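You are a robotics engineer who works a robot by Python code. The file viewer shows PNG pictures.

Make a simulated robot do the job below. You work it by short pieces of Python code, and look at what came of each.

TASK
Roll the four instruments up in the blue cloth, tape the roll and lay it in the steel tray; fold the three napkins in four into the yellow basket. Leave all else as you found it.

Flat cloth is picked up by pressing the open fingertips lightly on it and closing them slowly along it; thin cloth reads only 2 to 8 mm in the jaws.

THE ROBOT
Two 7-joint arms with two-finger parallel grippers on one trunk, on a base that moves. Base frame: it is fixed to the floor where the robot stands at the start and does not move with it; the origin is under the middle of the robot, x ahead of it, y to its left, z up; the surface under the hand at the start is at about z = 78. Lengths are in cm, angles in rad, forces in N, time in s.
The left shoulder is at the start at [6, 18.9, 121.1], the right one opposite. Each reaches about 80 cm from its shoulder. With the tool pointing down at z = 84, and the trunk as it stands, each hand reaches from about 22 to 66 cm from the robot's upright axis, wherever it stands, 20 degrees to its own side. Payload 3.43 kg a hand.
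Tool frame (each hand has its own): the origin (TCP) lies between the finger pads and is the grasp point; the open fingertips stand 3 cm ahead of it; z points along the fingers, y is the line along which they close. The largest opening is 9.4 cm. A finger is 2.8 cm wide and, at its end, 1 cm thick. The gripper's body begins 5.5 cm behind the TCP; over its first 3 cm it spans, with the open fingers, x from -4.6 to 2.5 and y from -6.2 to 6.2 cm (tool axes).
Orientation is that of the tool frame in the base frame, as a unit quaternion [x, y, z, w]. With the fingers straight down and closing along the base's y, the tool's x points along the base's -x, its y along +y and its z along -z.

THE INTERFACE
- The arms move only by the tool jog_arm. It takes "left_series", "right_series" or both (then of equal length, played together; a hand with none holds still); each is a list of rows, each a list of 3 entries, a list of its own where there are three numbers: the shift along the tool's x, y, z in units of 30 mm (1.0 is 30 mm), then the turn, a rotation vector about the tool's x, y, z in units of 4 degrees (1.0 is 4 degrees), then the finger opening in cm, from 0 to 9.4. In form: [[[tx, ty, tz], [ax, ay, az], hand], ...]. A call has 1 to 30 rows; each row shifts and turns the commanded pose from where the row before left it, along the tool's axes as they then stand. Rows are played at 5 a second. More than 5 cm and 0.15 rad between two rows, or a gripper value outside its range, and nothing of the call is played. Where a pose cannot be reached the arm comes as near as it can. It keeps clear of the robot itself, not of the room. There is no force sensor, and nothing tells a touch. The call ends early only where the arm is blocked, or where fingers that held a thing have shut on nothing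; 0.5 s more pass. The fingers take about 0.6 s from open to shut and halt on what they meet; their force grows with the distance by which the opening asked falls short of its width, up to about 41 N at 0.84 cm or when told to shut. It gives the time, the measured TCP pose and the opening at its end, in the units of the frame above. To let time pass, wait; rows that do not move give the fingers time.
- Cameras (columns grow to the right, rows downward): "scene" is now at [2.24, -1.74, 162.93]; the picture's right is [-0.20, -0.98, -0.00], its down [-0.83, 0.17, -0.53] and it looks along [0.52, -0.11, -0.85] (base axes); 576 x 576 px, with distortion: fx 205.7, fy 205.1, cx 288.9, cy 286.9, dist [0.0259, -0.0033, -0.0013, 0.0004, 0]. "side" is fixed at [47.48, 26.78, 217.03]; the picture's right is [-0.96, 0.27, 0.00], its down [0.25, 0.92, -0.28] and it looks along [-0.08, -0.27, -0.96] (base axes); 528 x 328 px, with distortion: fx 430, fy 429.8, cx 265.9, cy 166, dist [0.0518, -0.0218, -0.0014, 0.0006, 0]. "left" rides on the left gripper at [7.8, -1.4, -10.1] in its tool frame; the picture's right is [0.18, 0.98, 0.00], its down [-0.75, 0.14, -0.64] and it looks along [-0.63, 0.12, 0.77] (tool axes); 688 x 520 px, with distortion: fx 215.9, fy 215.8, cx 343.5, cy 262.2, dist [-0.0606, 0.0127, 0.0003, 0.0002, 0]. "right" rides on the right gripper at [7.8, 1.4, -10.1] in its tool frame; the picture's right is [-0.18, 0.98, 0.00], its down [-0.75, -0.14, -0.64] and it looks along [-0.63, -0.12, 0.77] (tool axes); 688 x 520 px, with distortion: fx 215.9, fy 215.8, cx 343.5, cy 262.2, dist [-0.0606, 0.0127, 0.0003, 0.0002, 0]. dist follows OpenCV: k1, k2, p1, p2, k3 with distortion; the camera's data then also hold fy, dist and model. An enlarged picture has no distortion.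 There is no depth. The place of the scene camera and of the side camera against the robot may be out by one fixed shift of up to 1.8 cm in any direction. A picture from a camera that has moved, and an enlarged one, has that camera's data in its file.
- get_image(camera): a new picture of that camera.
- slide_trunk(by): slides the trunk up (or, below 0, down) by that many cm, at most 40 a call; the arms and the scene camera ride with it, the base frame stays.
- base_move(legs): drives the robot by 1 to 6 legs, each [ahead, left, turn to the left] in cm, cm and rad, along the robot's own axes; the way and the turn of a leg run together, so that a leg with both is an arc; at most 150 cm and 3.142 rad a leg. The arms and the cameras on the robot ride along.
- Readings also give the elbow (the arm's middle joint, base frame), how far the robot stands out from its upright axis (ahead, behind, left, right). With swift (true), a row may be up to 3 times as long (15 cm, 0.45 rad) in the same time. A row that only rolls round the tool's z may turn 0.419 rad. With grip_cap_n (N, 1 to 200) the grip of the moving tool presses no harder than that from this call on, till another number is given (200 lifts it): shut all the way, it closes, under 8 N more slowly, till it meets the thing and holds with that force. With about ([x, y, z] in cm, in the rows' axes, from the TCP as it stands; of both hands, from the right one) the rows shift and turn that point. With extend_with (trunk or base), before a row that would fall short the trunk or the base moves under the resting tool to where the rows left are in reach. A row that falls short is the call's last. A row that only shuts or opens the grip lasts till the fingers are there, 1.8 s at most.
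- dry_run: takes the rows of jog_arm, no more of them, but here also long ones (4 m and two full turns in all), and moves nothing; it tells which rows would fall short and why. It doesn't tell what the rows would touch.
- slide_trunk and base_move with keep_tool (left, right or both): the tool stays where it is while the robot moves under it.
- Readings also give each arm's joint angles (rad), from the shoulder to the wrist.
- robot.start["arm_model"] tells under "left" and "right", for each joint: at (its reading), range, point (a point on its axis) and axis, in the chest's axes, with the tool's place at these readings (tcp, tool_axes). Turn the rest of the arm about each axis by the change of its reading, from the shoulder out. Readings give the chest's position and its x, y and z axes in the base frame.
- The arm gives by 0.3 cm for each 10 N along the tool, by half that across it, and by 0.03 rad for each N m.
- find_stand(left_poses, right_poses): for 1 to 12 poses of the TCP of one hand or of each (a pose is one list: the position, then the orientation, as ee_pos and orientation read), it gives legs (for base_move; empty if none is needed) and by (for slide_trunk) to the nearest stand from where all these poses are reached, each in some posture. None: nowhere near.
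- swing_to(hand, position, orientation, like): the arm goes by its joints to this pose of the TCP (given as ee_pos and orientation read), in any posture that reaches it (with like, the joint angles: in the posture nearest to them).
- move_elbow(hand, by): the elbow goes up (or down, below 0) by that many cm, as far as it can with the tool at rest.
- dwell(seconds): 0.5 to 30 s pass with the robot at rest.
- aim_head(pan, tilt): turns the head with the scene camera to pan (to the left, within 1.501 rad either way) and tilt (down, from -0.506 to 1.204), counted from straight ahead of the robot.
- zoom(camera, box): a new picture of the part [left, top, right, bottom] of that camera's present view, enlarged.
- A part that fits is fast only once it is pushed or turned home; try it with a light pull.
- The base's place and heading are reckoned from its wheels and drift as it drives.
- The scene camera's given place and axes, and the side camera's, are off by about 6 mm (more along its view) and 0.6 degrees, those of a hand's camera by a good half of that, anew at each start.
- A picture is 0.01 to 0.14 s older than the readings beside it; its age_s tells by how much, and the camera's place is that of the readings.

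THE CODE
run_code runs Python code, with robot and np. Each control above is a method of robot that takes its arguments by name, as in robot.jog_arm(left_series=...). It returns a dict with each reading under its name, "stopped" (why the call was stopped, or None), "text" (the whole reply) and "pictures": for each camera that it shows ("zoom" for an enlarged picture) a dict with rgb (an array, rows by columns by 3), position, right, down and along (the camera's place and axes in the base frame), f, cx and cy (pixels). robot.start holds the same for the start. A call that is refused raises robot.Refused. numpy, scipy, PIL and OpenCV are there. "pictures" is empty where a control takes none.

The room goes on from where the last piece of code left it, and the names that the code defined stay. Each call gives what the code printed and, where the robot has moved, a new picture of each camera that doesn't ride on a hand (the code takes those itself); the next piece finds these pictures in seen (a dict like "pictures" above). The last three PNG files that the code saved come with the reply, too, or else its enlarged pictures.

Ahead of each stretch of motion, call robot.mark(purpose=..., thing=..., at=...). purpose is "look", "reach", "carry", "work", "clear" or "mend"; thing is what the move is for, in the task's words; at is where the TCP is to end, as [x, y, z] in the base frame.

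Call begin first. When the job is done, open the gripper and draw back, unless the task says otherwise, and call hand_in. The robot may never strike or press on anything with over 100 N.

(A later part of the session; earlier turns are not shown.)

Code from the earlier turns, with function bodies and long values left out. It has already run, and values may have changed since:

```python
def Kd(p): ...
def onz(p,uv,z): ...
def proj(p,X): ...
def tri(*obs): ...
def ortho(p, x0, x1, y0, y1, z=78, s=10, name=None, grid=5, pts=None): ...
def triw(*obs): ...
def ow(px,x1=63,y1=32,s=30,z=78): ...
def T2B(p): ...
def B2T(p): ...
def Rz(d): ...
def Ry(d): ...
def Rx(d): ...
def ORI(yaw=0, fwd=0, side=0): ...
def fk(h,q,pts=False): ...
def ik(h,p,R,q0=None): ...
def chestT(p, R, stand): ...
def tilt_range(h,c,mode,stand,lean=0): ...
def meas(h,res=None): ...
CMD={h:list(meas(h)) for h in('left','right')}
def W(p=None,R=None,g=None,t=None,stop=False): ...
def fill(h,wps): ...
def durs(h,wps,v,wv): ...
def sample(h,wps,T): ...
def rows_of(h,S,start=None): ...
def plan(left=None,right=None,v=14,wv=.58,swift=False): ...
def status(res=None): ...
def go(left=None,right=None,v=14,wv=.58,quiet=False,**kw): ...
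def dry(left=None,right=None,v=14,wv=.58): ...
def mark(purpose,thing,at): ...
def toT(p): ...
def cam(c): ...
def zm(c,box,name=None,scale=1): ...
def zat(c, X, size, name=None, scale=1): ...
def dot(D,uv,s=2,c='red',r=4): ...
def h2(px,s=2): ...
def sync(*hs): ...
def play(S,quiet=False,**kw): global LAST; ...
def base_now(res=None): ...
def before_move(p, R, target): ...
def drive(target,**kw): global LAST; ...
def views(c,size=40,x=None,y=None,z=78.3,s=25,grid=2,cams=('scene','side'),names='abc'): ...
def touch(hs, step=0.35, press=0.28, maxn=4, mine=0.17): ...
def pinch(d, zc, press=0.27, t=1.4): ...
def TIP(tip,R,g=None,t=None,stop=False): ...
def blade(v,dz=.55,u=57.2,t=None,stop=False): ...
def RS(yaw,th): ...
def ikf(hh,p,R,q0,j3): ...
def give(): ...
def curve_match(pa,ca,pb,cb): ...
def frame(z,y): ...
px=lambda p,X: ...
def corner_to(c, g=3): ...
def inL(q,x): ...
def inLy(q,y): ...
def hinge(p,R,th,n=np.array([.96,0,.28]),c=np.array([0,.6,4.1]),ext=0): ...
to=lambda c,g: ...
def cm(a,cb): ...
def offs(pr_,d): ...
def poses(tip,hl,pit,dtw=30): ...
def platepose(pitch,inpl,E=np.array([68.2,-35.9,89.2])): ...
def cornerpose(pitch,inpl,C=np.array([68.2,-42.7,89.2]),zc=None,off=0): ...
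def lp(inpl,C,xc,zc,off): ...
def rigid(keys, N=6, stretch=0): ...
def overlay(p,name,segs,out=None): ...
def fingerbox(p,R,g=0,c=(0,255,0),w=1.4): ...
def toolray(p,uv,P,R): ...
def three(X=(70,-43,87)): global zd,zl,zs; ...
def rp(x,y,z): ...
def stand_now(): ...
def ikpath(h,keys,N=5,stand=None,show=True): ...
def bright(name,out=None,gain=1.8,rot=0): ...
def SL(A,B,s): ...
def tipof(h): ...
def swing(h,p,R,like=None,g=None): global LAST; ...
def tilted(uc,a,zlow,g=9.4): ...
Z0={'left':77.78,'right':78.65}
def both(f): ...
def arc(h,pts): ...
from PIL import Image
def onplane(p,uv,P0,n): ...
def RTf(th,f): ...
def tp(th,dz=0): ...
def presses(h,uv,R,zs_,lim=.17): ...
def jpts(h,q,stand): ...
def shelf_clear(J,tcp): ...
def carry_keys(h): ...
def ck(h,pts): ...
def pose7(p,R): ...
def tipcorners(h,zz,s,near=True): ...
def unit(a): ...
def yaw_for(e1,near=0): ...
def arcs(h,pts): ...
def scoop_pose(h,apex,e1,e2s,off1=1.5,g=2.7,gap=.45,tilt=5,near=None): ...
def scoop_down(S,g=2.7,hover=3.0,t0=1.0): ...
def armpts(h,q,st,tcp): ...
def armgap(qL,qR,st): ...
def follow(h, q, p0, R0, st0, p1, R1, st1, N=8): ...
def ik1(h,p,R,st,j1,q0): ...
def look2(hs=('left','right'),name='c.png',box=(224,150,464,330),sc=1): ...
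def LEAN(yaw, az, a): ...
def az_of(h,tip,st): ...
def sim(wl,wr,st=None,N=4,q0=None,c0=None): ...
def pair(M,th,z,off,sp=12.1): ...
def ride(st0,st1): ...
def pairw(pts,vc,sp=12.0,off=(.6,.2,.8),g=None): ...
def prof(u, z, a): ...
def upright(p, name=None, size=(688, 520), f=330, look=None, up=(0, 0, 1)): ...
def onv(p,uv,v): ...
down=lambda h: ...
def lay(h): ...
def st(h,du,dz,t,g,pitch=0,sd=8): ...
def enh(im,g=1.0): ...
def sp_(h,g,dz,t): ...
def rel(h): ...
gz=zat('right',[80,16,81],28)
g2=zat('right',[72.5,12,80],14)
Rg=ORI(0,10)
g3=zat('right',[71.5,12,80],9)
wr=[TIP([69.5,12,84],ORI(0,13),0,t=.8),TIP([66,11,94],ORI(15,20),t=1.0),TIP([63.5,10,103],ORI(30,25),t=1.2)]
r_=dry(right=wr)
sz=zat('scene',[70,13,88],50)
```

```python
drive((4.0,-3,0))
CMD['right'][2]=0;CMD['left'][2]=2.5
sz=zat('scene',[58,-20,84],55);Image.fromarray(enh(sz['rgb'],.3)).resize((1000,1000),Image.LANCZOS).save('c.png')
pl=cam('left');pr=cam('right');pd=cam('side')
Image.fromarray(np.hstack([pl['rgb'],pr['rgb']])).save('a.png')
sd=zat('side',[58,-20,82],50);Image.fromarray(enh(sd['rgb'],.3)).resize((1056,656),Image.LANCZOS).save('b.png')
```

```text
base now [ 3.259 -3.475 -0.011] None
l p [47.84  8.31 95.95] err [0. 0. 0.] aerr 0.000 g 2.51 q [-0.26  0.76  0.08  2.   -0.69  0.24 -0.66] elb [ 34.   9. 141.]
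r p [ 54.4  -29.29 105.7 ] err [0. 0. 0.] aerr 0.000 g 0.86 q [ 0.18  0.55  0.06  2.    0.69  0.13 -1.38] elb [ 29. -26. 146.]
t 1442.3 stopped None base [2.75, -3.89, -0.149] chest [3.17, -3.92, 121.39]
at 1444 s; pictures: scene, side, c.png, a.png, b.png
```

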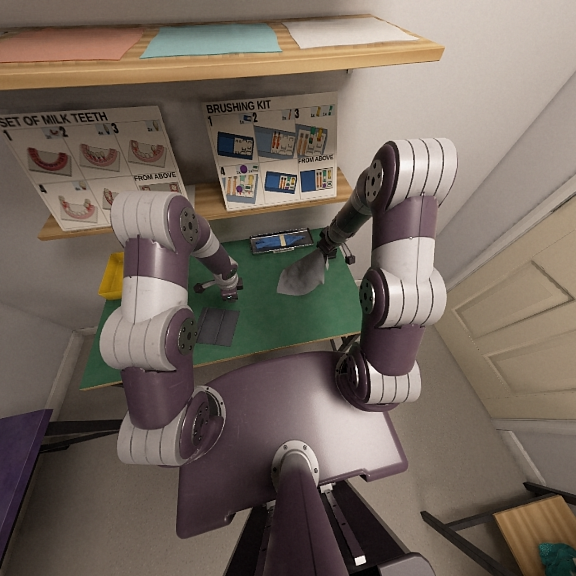

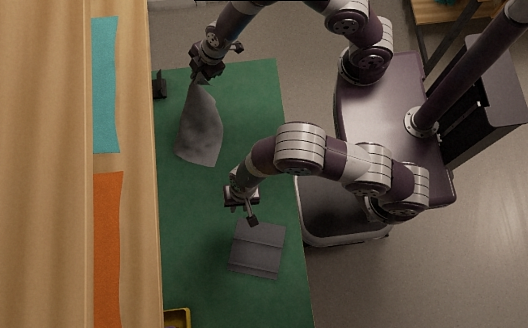

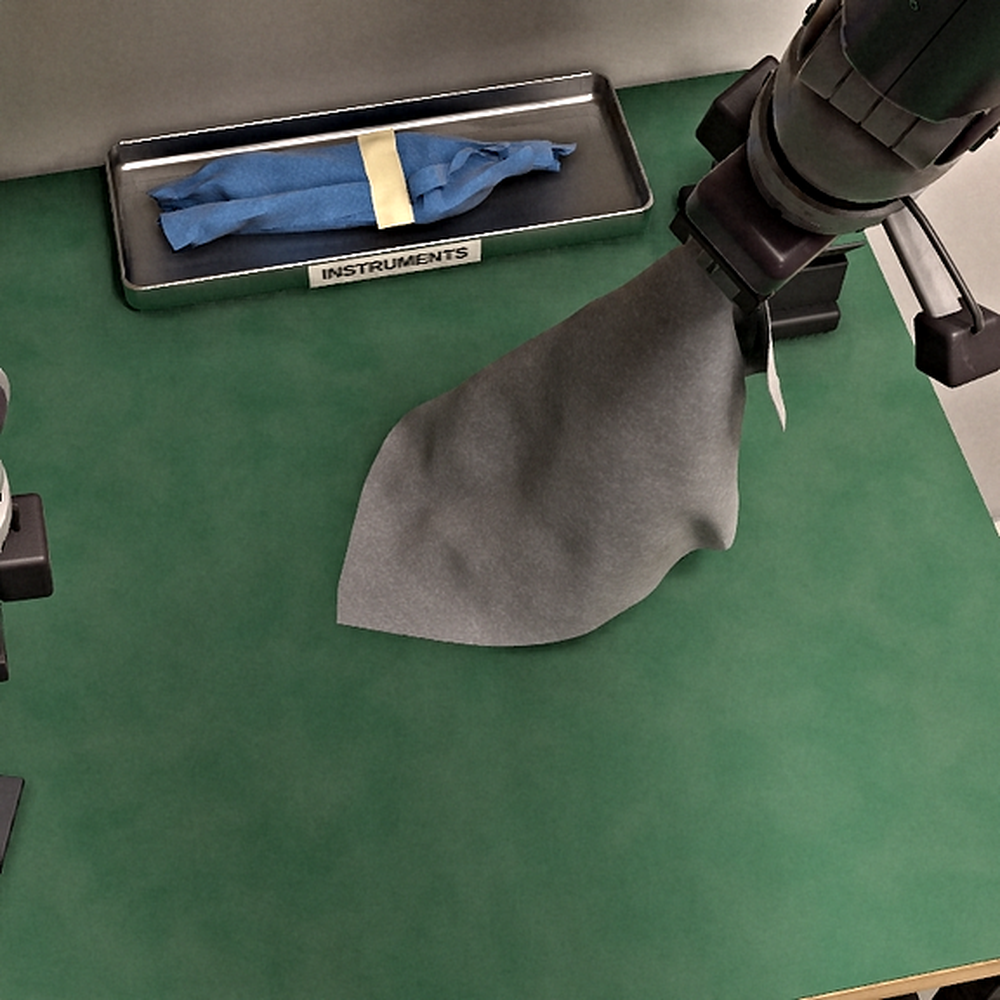

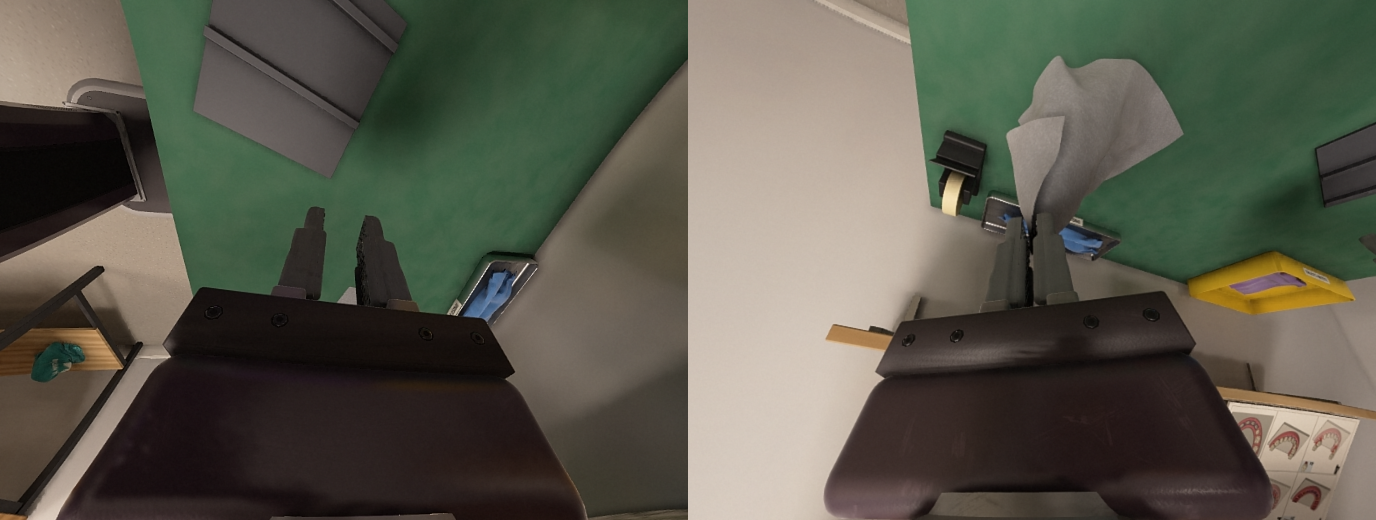

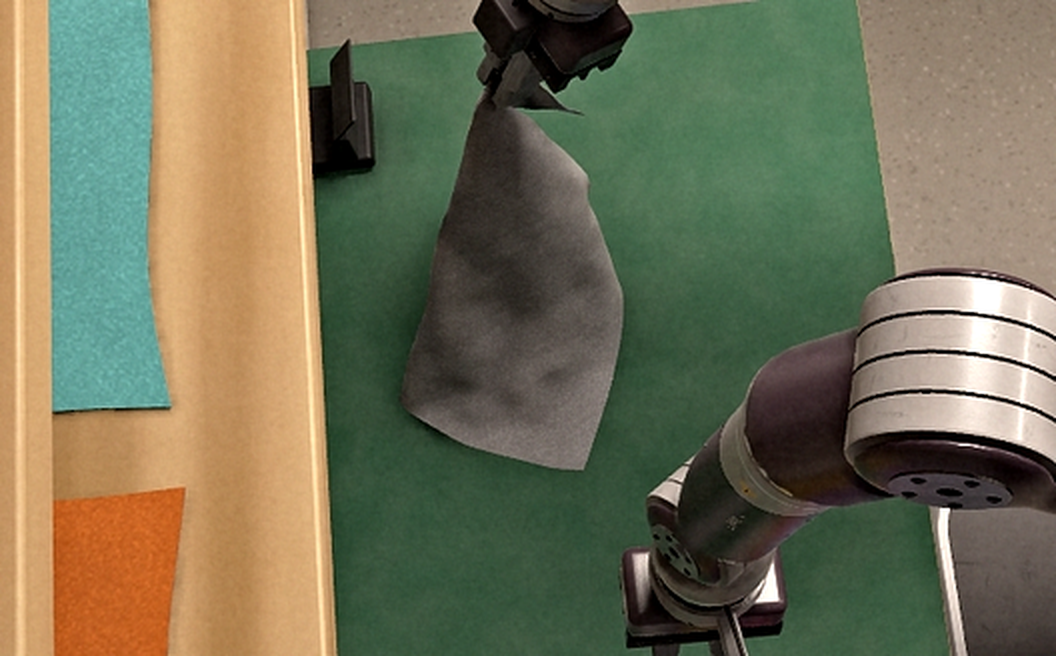

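```python
s1=lambda q:(np.array(q)+.5)*.576-.5
held=tipof('right');print('held',held)
for nm,a,b,c in(('flap tip',(1063-688,117),(785,430),(584,114)),('table corner',(1182-688,133),(337,623),(585,470)),('near bulge',(1060-688,57),(728,548),(588,185))):
    X,res=tri((pr,a),(sz,s1(b)),(sd,h2(c)));print(nm,X,res,np.linalg.norm(X-held).round(1))
z1=robot.zoom(camera='right',box=[280,40,520,240])['pictures']['zoom'];Image.fromarray(enh(z1['rgb'],.5)).resize((1376,1040),Image.LANCZOS).save('a.png')
z2=zat('scene',[58,-29,90],25);Image.fromarray(enh(z2['rgb'],.5)).resize((1000,1000),Image.LANCZOS).save('b.png')
```

```text
held [ 55.67624475 -29.28676714 102.9839964 ]
flap tip [ 50.67 -30.05  97.3 ] [0.69 1.35 0.76] 7.6
table corner [55.36 -9.62 78.71] [0.48 0.33 0.38] 31.2
near bulge [ 52.14 -30.29  84.59] [0.46 0.66 0.28] 18.8
at 1444 s; pictures: a.png, b.png
```

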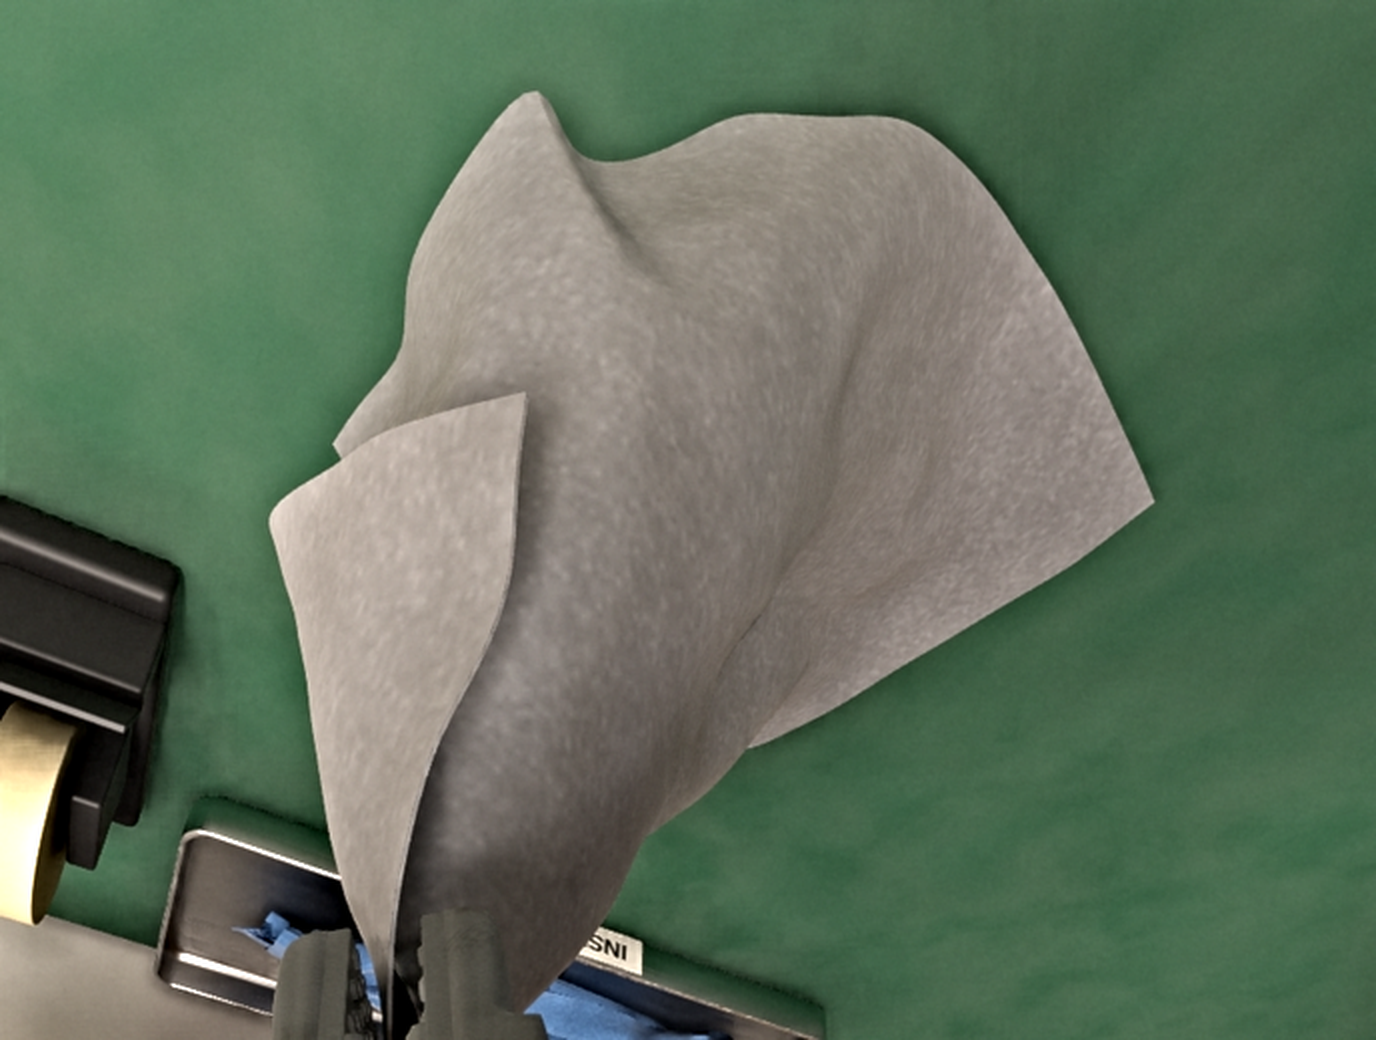

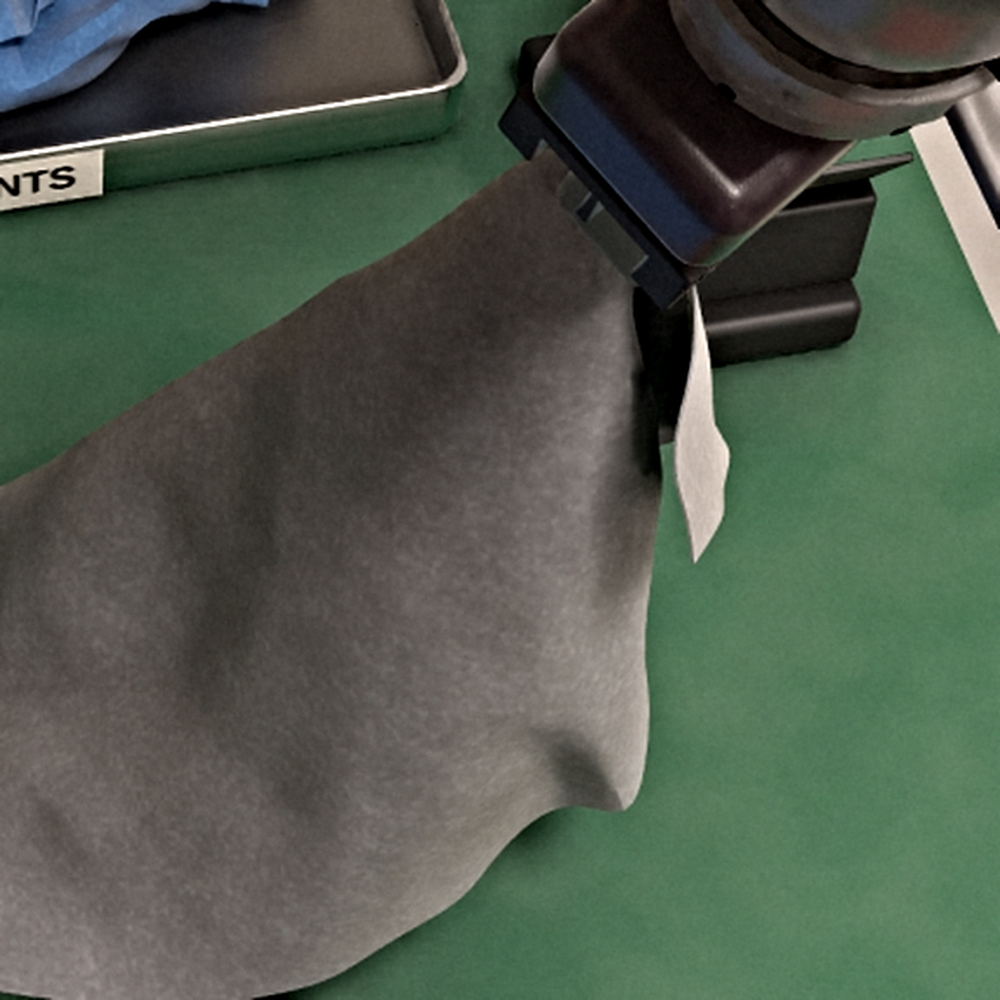

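```python
mark('reach','grey napkin',[55.5,-10.5,81])
wl=[TIP([53,-2,87],ORI(-100,3,4),3.0,t=1.0),TIP([54.5,-9.5,82.5],ORI(-108,0,0),3.0,t=1.0)]
sim(wl,[W()]*2);r_=dry(left=wl);assert 'every row' in r_['text']
go(left=wl)
pl2=cam('left');Image.fromarray(enh(ortho(pl2,44,68,-26,-2,z=77.95,s=36,grid=1),.5)).save('a.png')
cz=zat('left',[55.5,-10.5,78.3],14);Image.fromarray(enh(cz['rgb'],.4)).save('b.png')
```

```text
L [-0.41  1.15 -0.06  1.54 -0.18  0.5  -1.17] 0.0 R [ 0.18  0.58  0.04  1.99  0.65  0.13 -1.34] 0.0 gap 17.7 shelf [np.float64(21.8), np.float64(19.6)]
L [-0.49  1.43 -0.14  1.17  0.    0.68 -1.38] 0.0 R [ 0.18  0.58  0.04  1.99  0.65  0.13 -1.34] 0.0 gap 13.9 shelf [np.float64(19.4), np.float64(19.6)]
10 rows; every row is in reach
l p [54.53 -9.35 85.49] err [ 0.03  0.15 -0.01] aerr 0.003 g 3.1 q [-0.5   1.4  -0.12  1.21 -0.    0.65 -1.37] elb [ 37.   0. 126.]
r p [ 54.42 -29.24 105.7 ] err [0.01 0.05 0.  ] aerr 0.000 g 0.86 q [ 0.18  0.55  0.06  2.    0.69  0.13 -1.38] elb [ 29. -26. 146.]
t 1446.7 stopped None base [2.76, -3.88, -0.149] chest [3.23, -3.88, 121.37]
at 1447 s; pictures: scene, side, a.png, b.png
```

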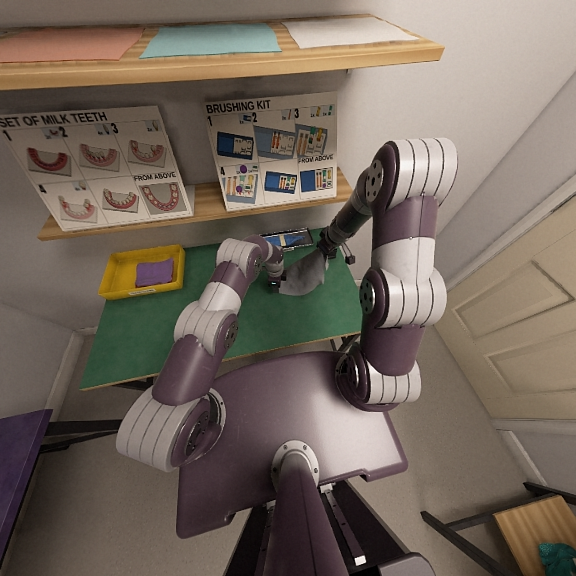

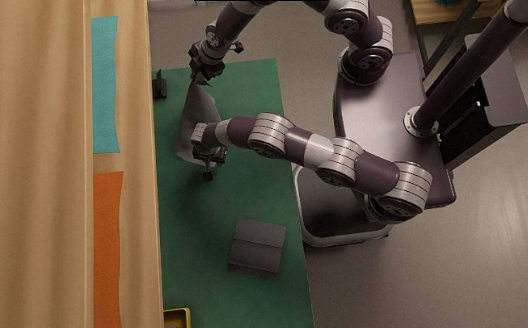

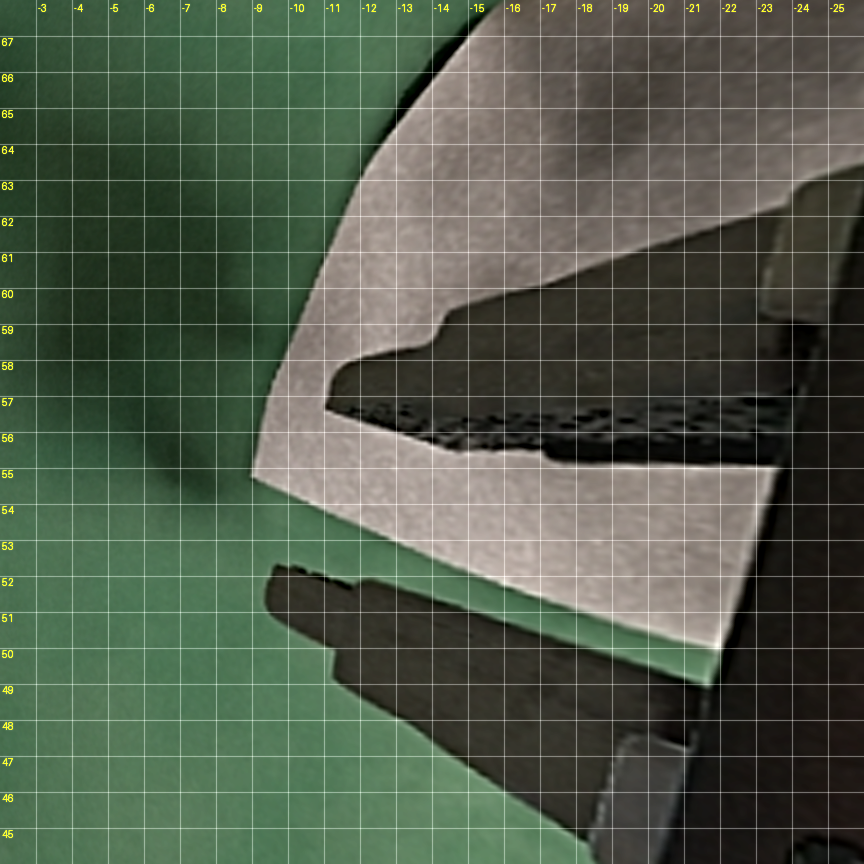

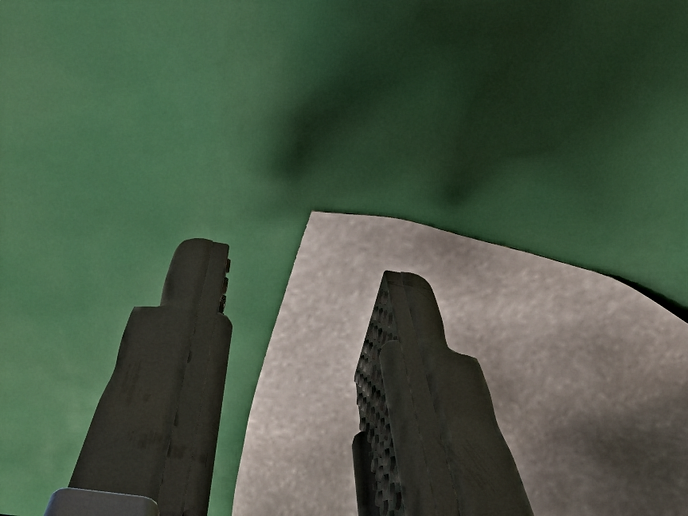

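```python
S={'left':scoop_pose('left',(54.75,-9.0),(-.40,-.92),(1,0),off1=1.3,tilt=4,near=-108)}
print(S['left'][0],S['left'][2])
zc=scoop_down(S,hover=2.0,t0=.6)
zat('left',tipof('left'),9,'a.png',1)
try: pinch({h:S[h][2]*1.2 for h in S},zc,press=.3,t=1.2)
except RuntimeError: CMD['left'][2]=0
zat('left',tipof('left'),9,'b.png',1);
```

```text
[ 55.22209172 -10.62281527] [ 0.91707006 -0.39872611]
8 rows; every row is in reach
touch {'left': 80.79} {'left': 0.22}
l p [ 56.08 -10.81  80.69] err [-0.05  0.21  0.2 ] aerr 0.005 g 0.0 q [-0.51  1.57 -0.12  1.01 -0.01  0.61 -1.45] elb [ 37.  -0. 120.]
r p [ 54.35 -29.27 105.71] err [-0.05  0.02  0.01] aerr 0.002 g 0.86 q [ 0.18  0.55  0.06  2.    0.69  0.13 -1.38] elb [ 29. -26. 146.]
t 1451.6 stopped None base [2.76, -3.89, -0.149] chest [3.08, -3.85, 121.38]
at 1452 s; pictures: scene, side, a.png, b.png
```

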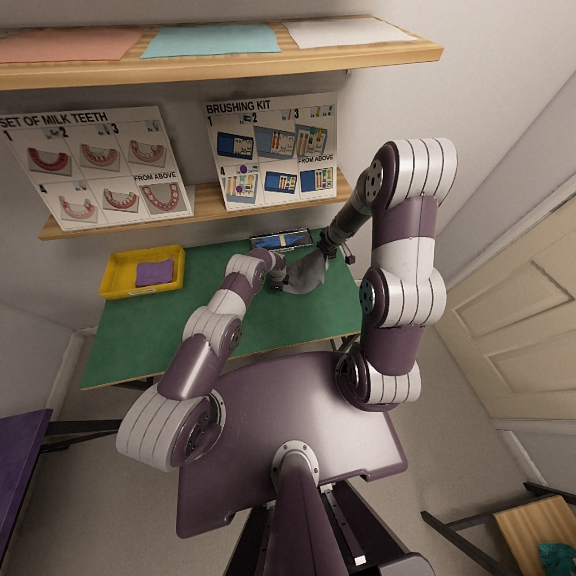

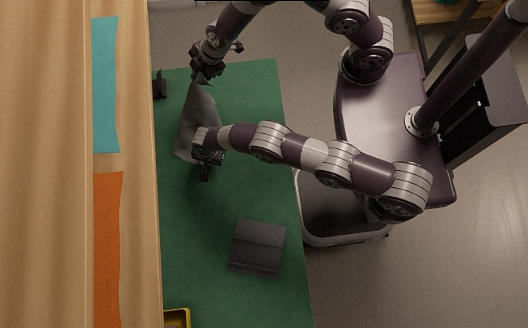

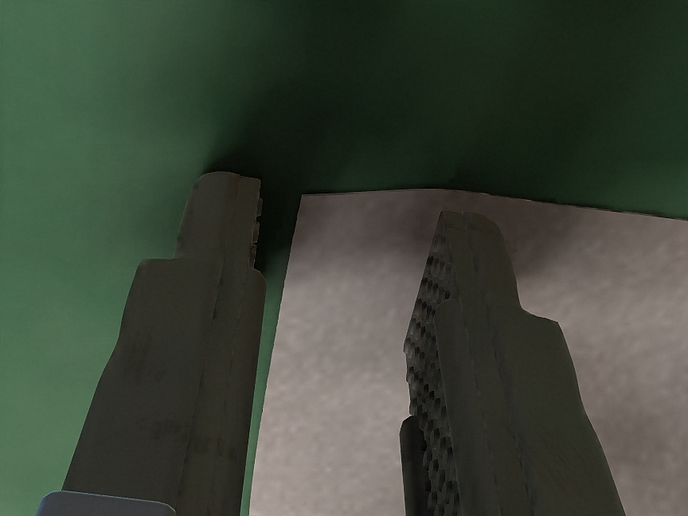

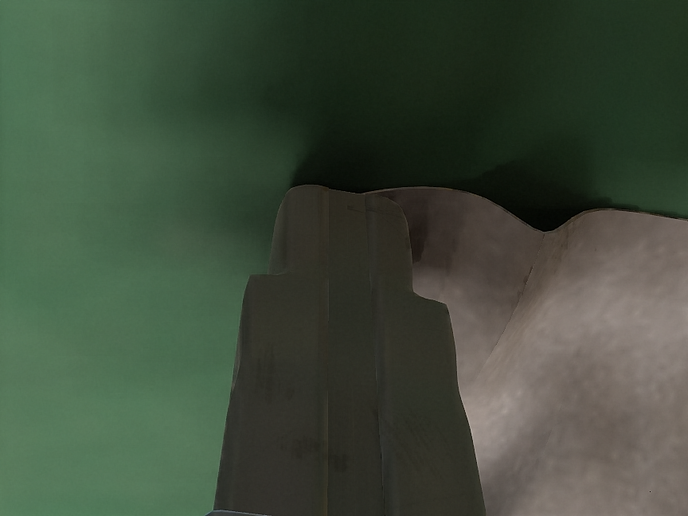

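```python
mark('mend','grey napkin',[57.6,-11.4,81])
e2=S['left'][2];e1=unit((-.40,-.92));Rl=ORI(yaw_for(e1,-108))
c=tipof('left')[:2]+e2*1.6
go(left=[W(CMD['left'][0]+[0,0,1.4],None,1.2,t=.4),TIP([*c,Z0['left']+1.6],Rl,4.0,t=.7)])
pl2=cam('left');Image.fromarray(enh(ortho(pl2,50,66,-20,-4,z=77.9,s=50,grid=1),.5)).save('a.png')
cz=zat('left',[57.5,-10.5,78.3],10);Image.fromarray(enh(cz['rgb'],.4)).save('b.png');print(c)
```

```text
l p [ 57.83 -11.59  82.39] err [0.04 0.15 0.01] aerr 0.004 g 3.99 q [-0.5   1.69 -0.2   0.77  0.    0.89 -1.47] elb [ 37.  -0. 117.]
r p [ 54.4  -29.27 105.71] err [-0.    0.02  0.01] aerr 0.000 g 0.86 q [ 0.18  0.55  0.06  2.    0.69  0.13 -1.38] elb [ 29. -26. 146.]
t 1453.4 stopped None base [2.75, -3.88, -0.149] chest [3.22, -3.87, 121.39]
[ 57.78988787 -11.73924839]
at 1454 s; pictures: scene, side, a.png, b.png
```

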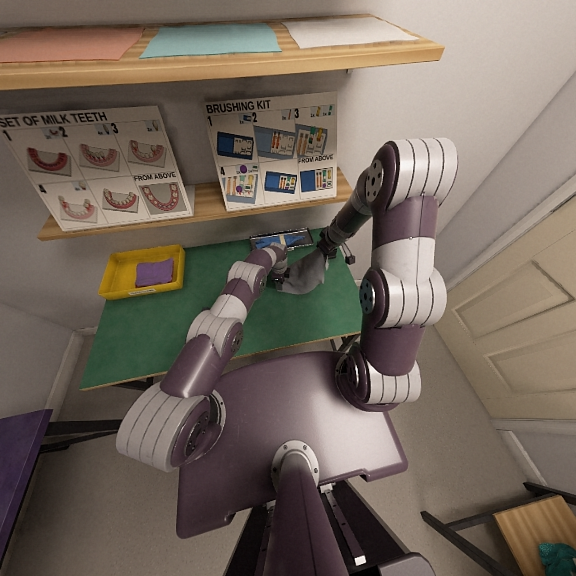

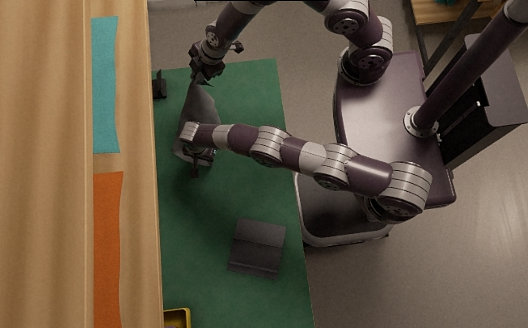

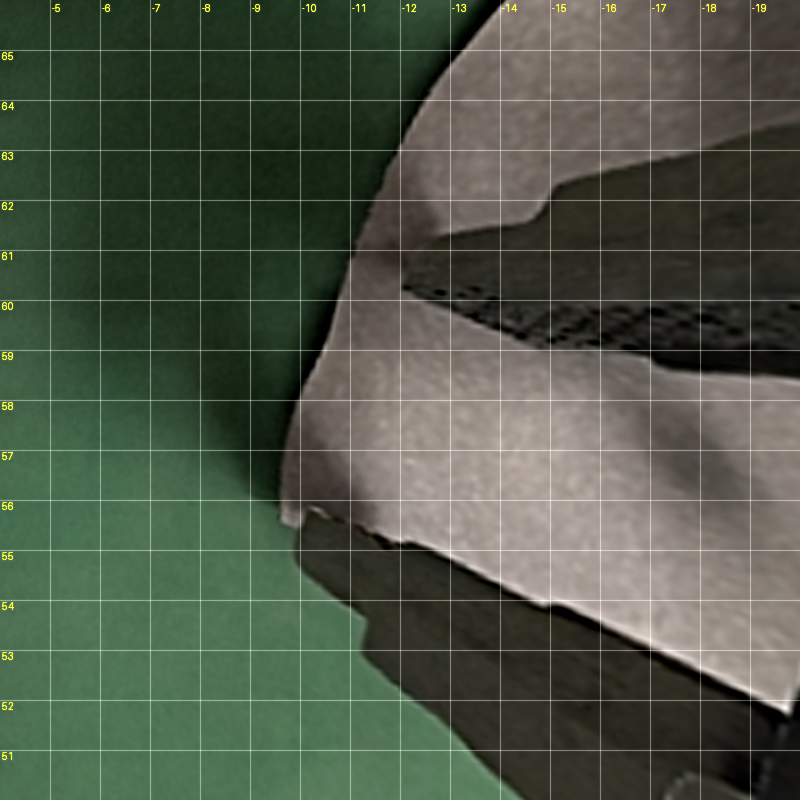

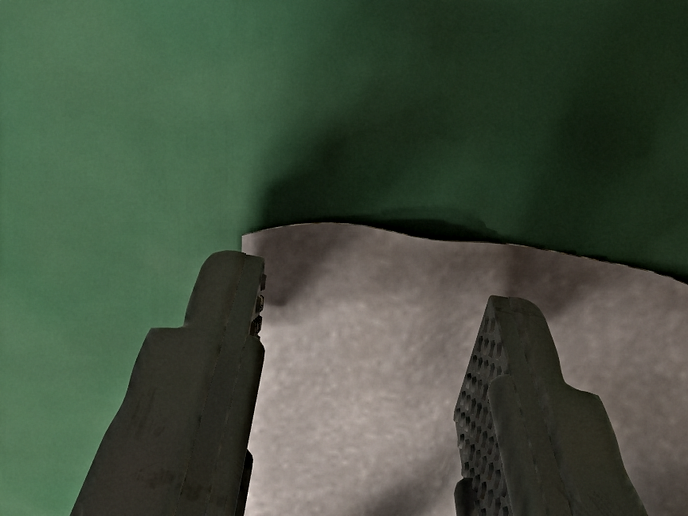

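```python
S={'left':scoop_pose('left',(55.6,-9.6),(-.40,-.92),(1,0),off1=1.3,g=3.6,gap=.4,tilt=1.3,near=-108)}
zc=scoop_down(S,g=3.6,hover=1.2,t0=.4)
try: pinch({h:S[h][2]*1.3 for h in S},zc,press=.3,t=1.6)
except RuntimeError: CMD['left'][2]=0
Image.fromarray(enh(zat('left',tipof('left'),9)['rgb'],.4)).save('b.png')
```

```text
7 rows; every row is in reach
touch {'left': 80.66} {'left': 0.33}
l p [ 57.59 -11.72  80.68] err [-0.07  0.2   0.32] aerr 0.004 g 0.2 q [-0.51  1.72 -0.19  0.74 -0.    0.84 -1.46] elb [ 37.  -0. 116.]
r p [ 54.32 -29.22 105.71] err [-0.08  0.07  0.01] aerr 0.002 g 0.86 q [ 0.18  0.55  0.06  2.    0.69  0.13 -1.38] elb [ 29. -26. 146.]
t 1459.0 stopped None base [2.75, -3.88, -0.149] chest [3.06, -3.82, 121.35]
at 1459 s; pictures: scene, side, b.png
```

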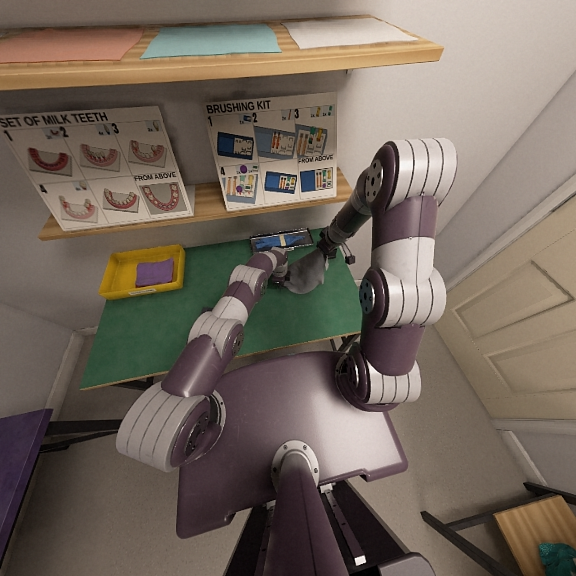

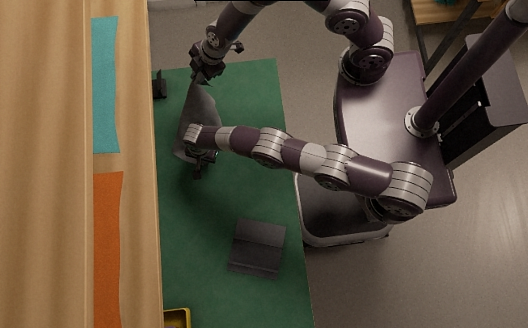

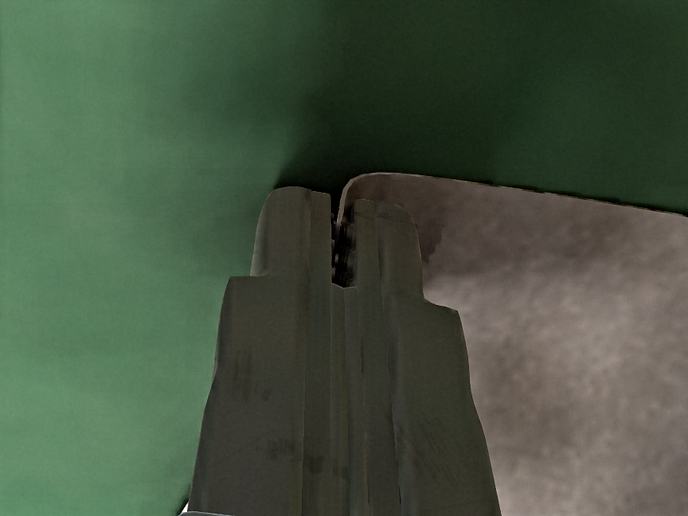

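```python
mark('work','grey napkin',[52,0,101])
wl=[TIP([54,-10,83],ORI(-105,2,3),0,t=.8),TIP([46,-3,94],ORI(-95,6,8),t=1.2),TIP([52,0,98],ORI(-90,10,8),t=1.2)]
wr=[TIP([53,-29.5,103],ORI(35,22,-2),0,t=.8),TIP([49,-31,100],ORI(50,12,-8),t=1.2),TIP([59,-30.5,90],ORI(70,8,-6),t=1.2)]
sim(wl,wr);r_=dry(left=wl,right=wr);assert 'every row' in r_['text']
go(left=wl,right=wr)
sz=zat('scene',[52,-16,84],50);Image.fromarray(enh(sz['rgb'],.4)).resize((1000,1000),Image.LANCZOS).save('c.png')
pl=cam('left');pr=cam('right');Image.fromarray(np.hstack([pl['rgb'],pr['rgb']])).save('a.png')
sd=zat('side',[52,-16,82],50);Image.fromarray(enh(sd['rgb'],.3)).resize((1056,656),Image.LANCZOS).save('b.png')
```

```text
L [-0.53  1.38 -0.1   1.18 -0.1   0.67 -1.21] 0.0 R [ 0.17  0.57 -0.03  2.09  0.27  0.13 -1.06] 0.0 gap 12.1 shelf [np.float64(20.6), np.float64(22.0)]
L [-0.55  0.82  0.04  1.84 -0.4   0.46 -0.74] 0.0 R [ 0.14  0.59  0.03  2.08 -0.44  0.24 -0.62] 0.0 gap 13.1 shelf [np.float64(29.1), np.float64(26.0)]
L [-0.44  0.8  -0.02  1.77 -0.4   0.53 -0.79] 0.0 R [ 0.11  1.1  -0.07  1.53 -0.2   0.44 -1.17] 0.0 gap 15.0 shelf [np.float64(23.3), np.float64(17.2)]
16 rows; every row is in reach
l p [ 51.53  -0.24 100.94] err [0.05 0.17 0.01] aerr 0.004 g 0.2 q [-0.44  0.76  0.02  1.78 -0.42  0.52 -0.76] elb [ 32.   5. 142.]
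r p [ 58.66 -30.09  92.93] err [ 0.08  0.1  -0.02] aerr 0.003 g 0.2 q [ 0.11  1.09 -0.1   1.58 -0.22  0.42 -1.15] elb [ 38. -26. 134.]
t 1463.3 stopped None base [2.76, -3.88, -0.149] chest [3.22, -3.85, 121.37]
at 1463 s; pictures: scene, side, c.png, a.png, b.png
```

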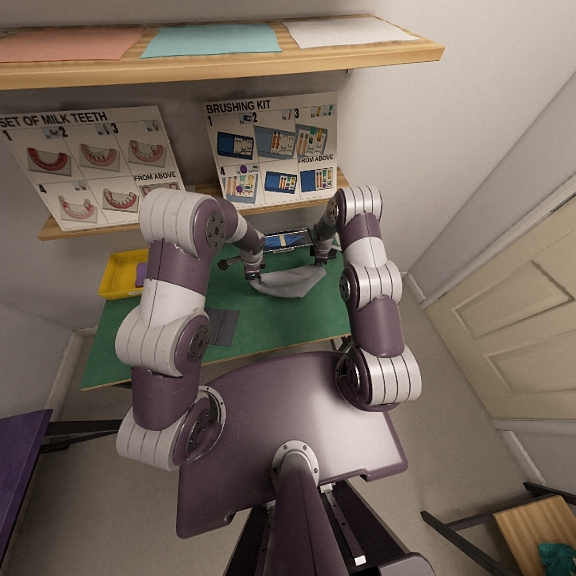

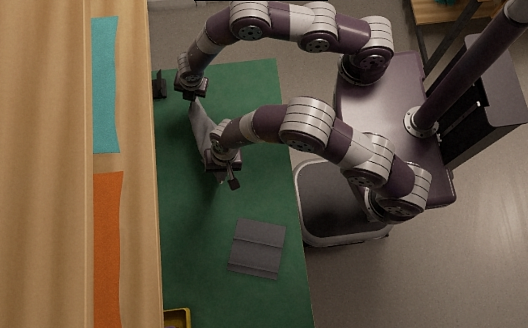

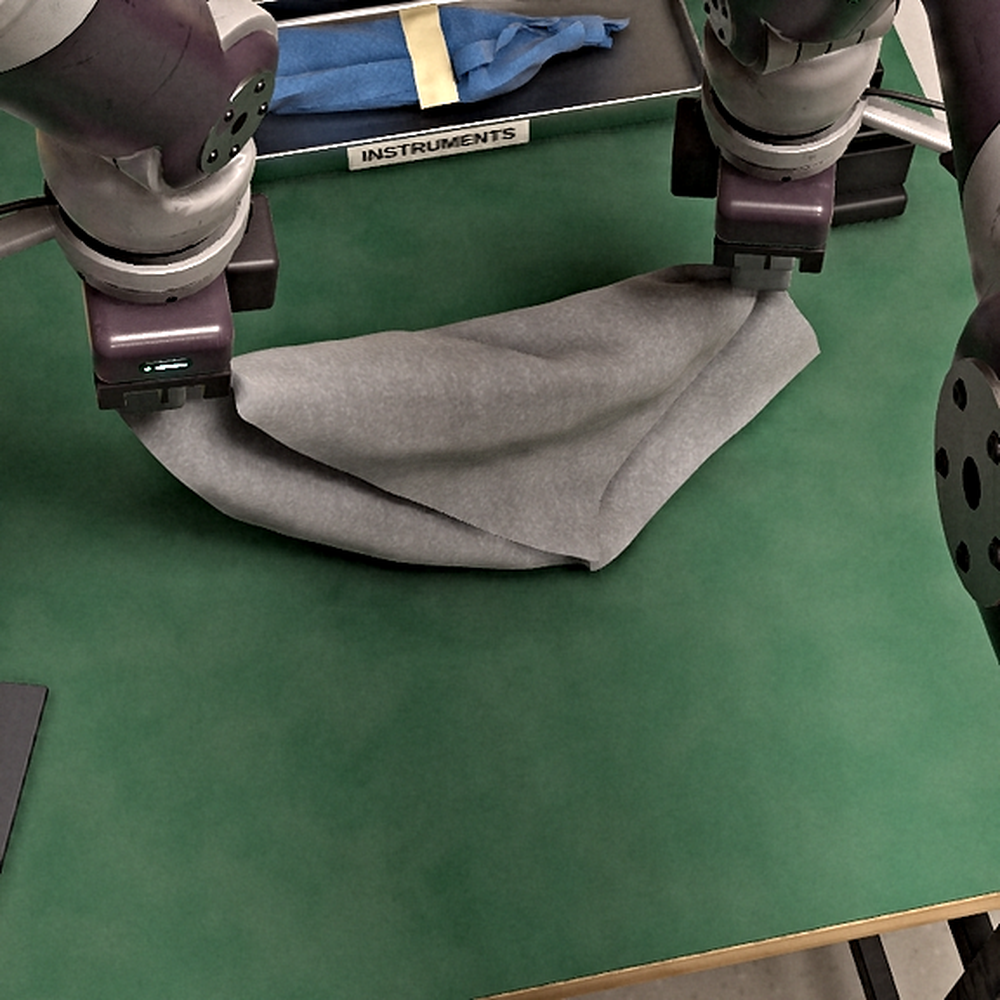

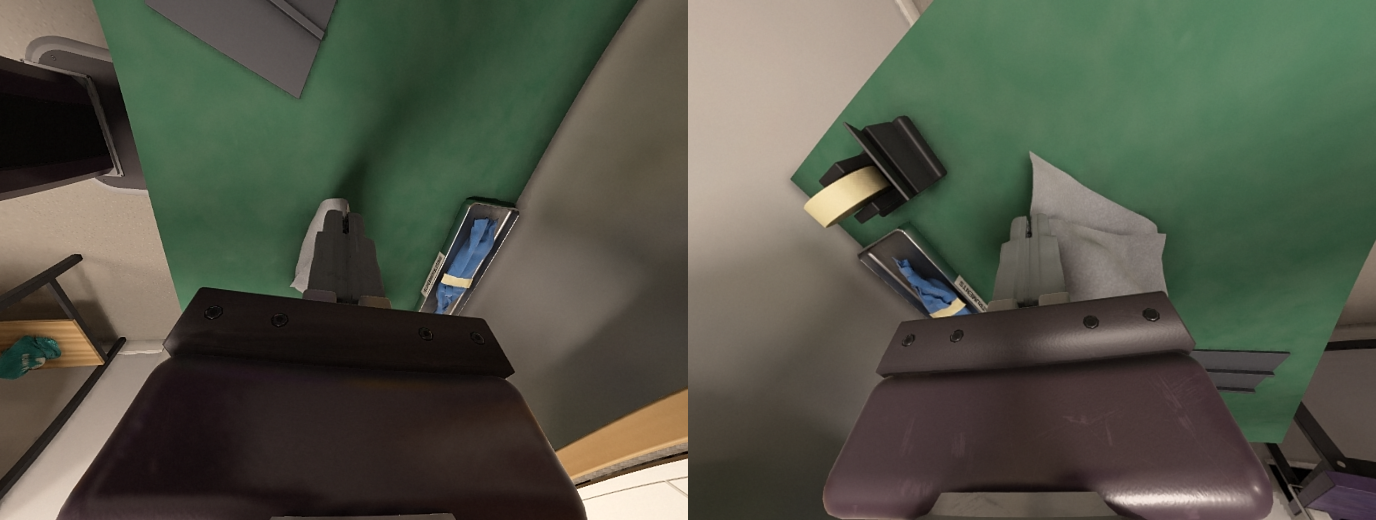

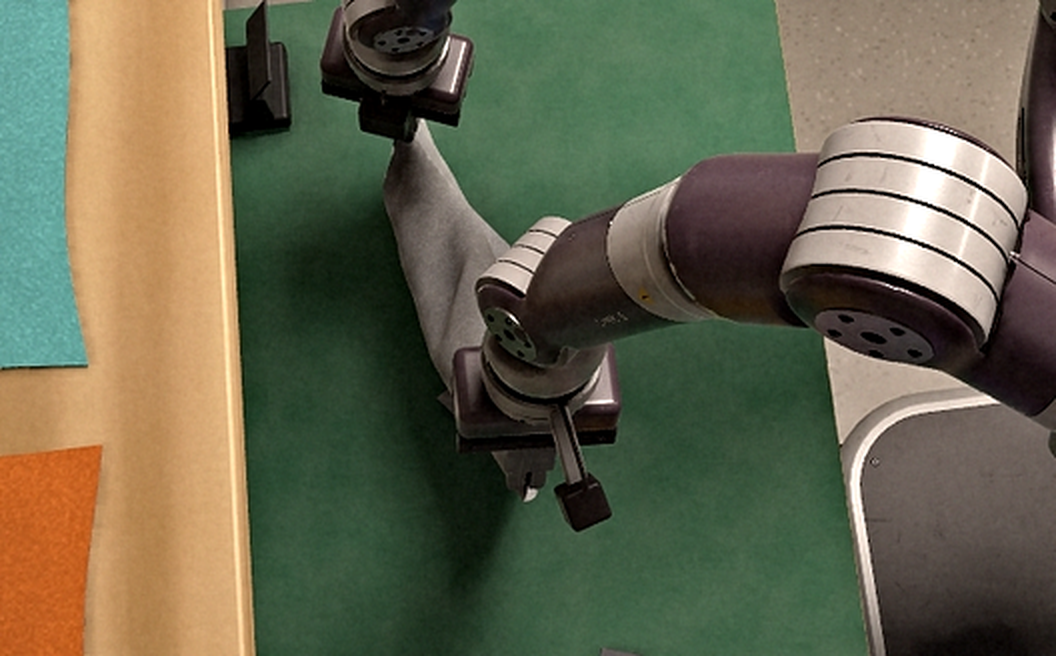

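```python
z1=robot.zoom(camera='right',box=[400,180,510,290])['pictures']['zoom'];z1=toT(z1);Image.fromarray(enh(z1['rgb'],.6)).resize((1376,1040),Image.LANCZOS).save('a.png')
z2=zat('scene',[52,-18,80],18);Image.fromarray(enh(z2['rgb'],.6)).resize((1152,1152),Image.LANCZOS).save('b.png')
print(tri((pr,(1166-688,235)),(sz,s1((597,570)))))
```

```text
(array([ 49.44, -20.  ,  80.58]), array([0.58, 0.58]))
at 1463 s; pictures: a.png, b.png
```

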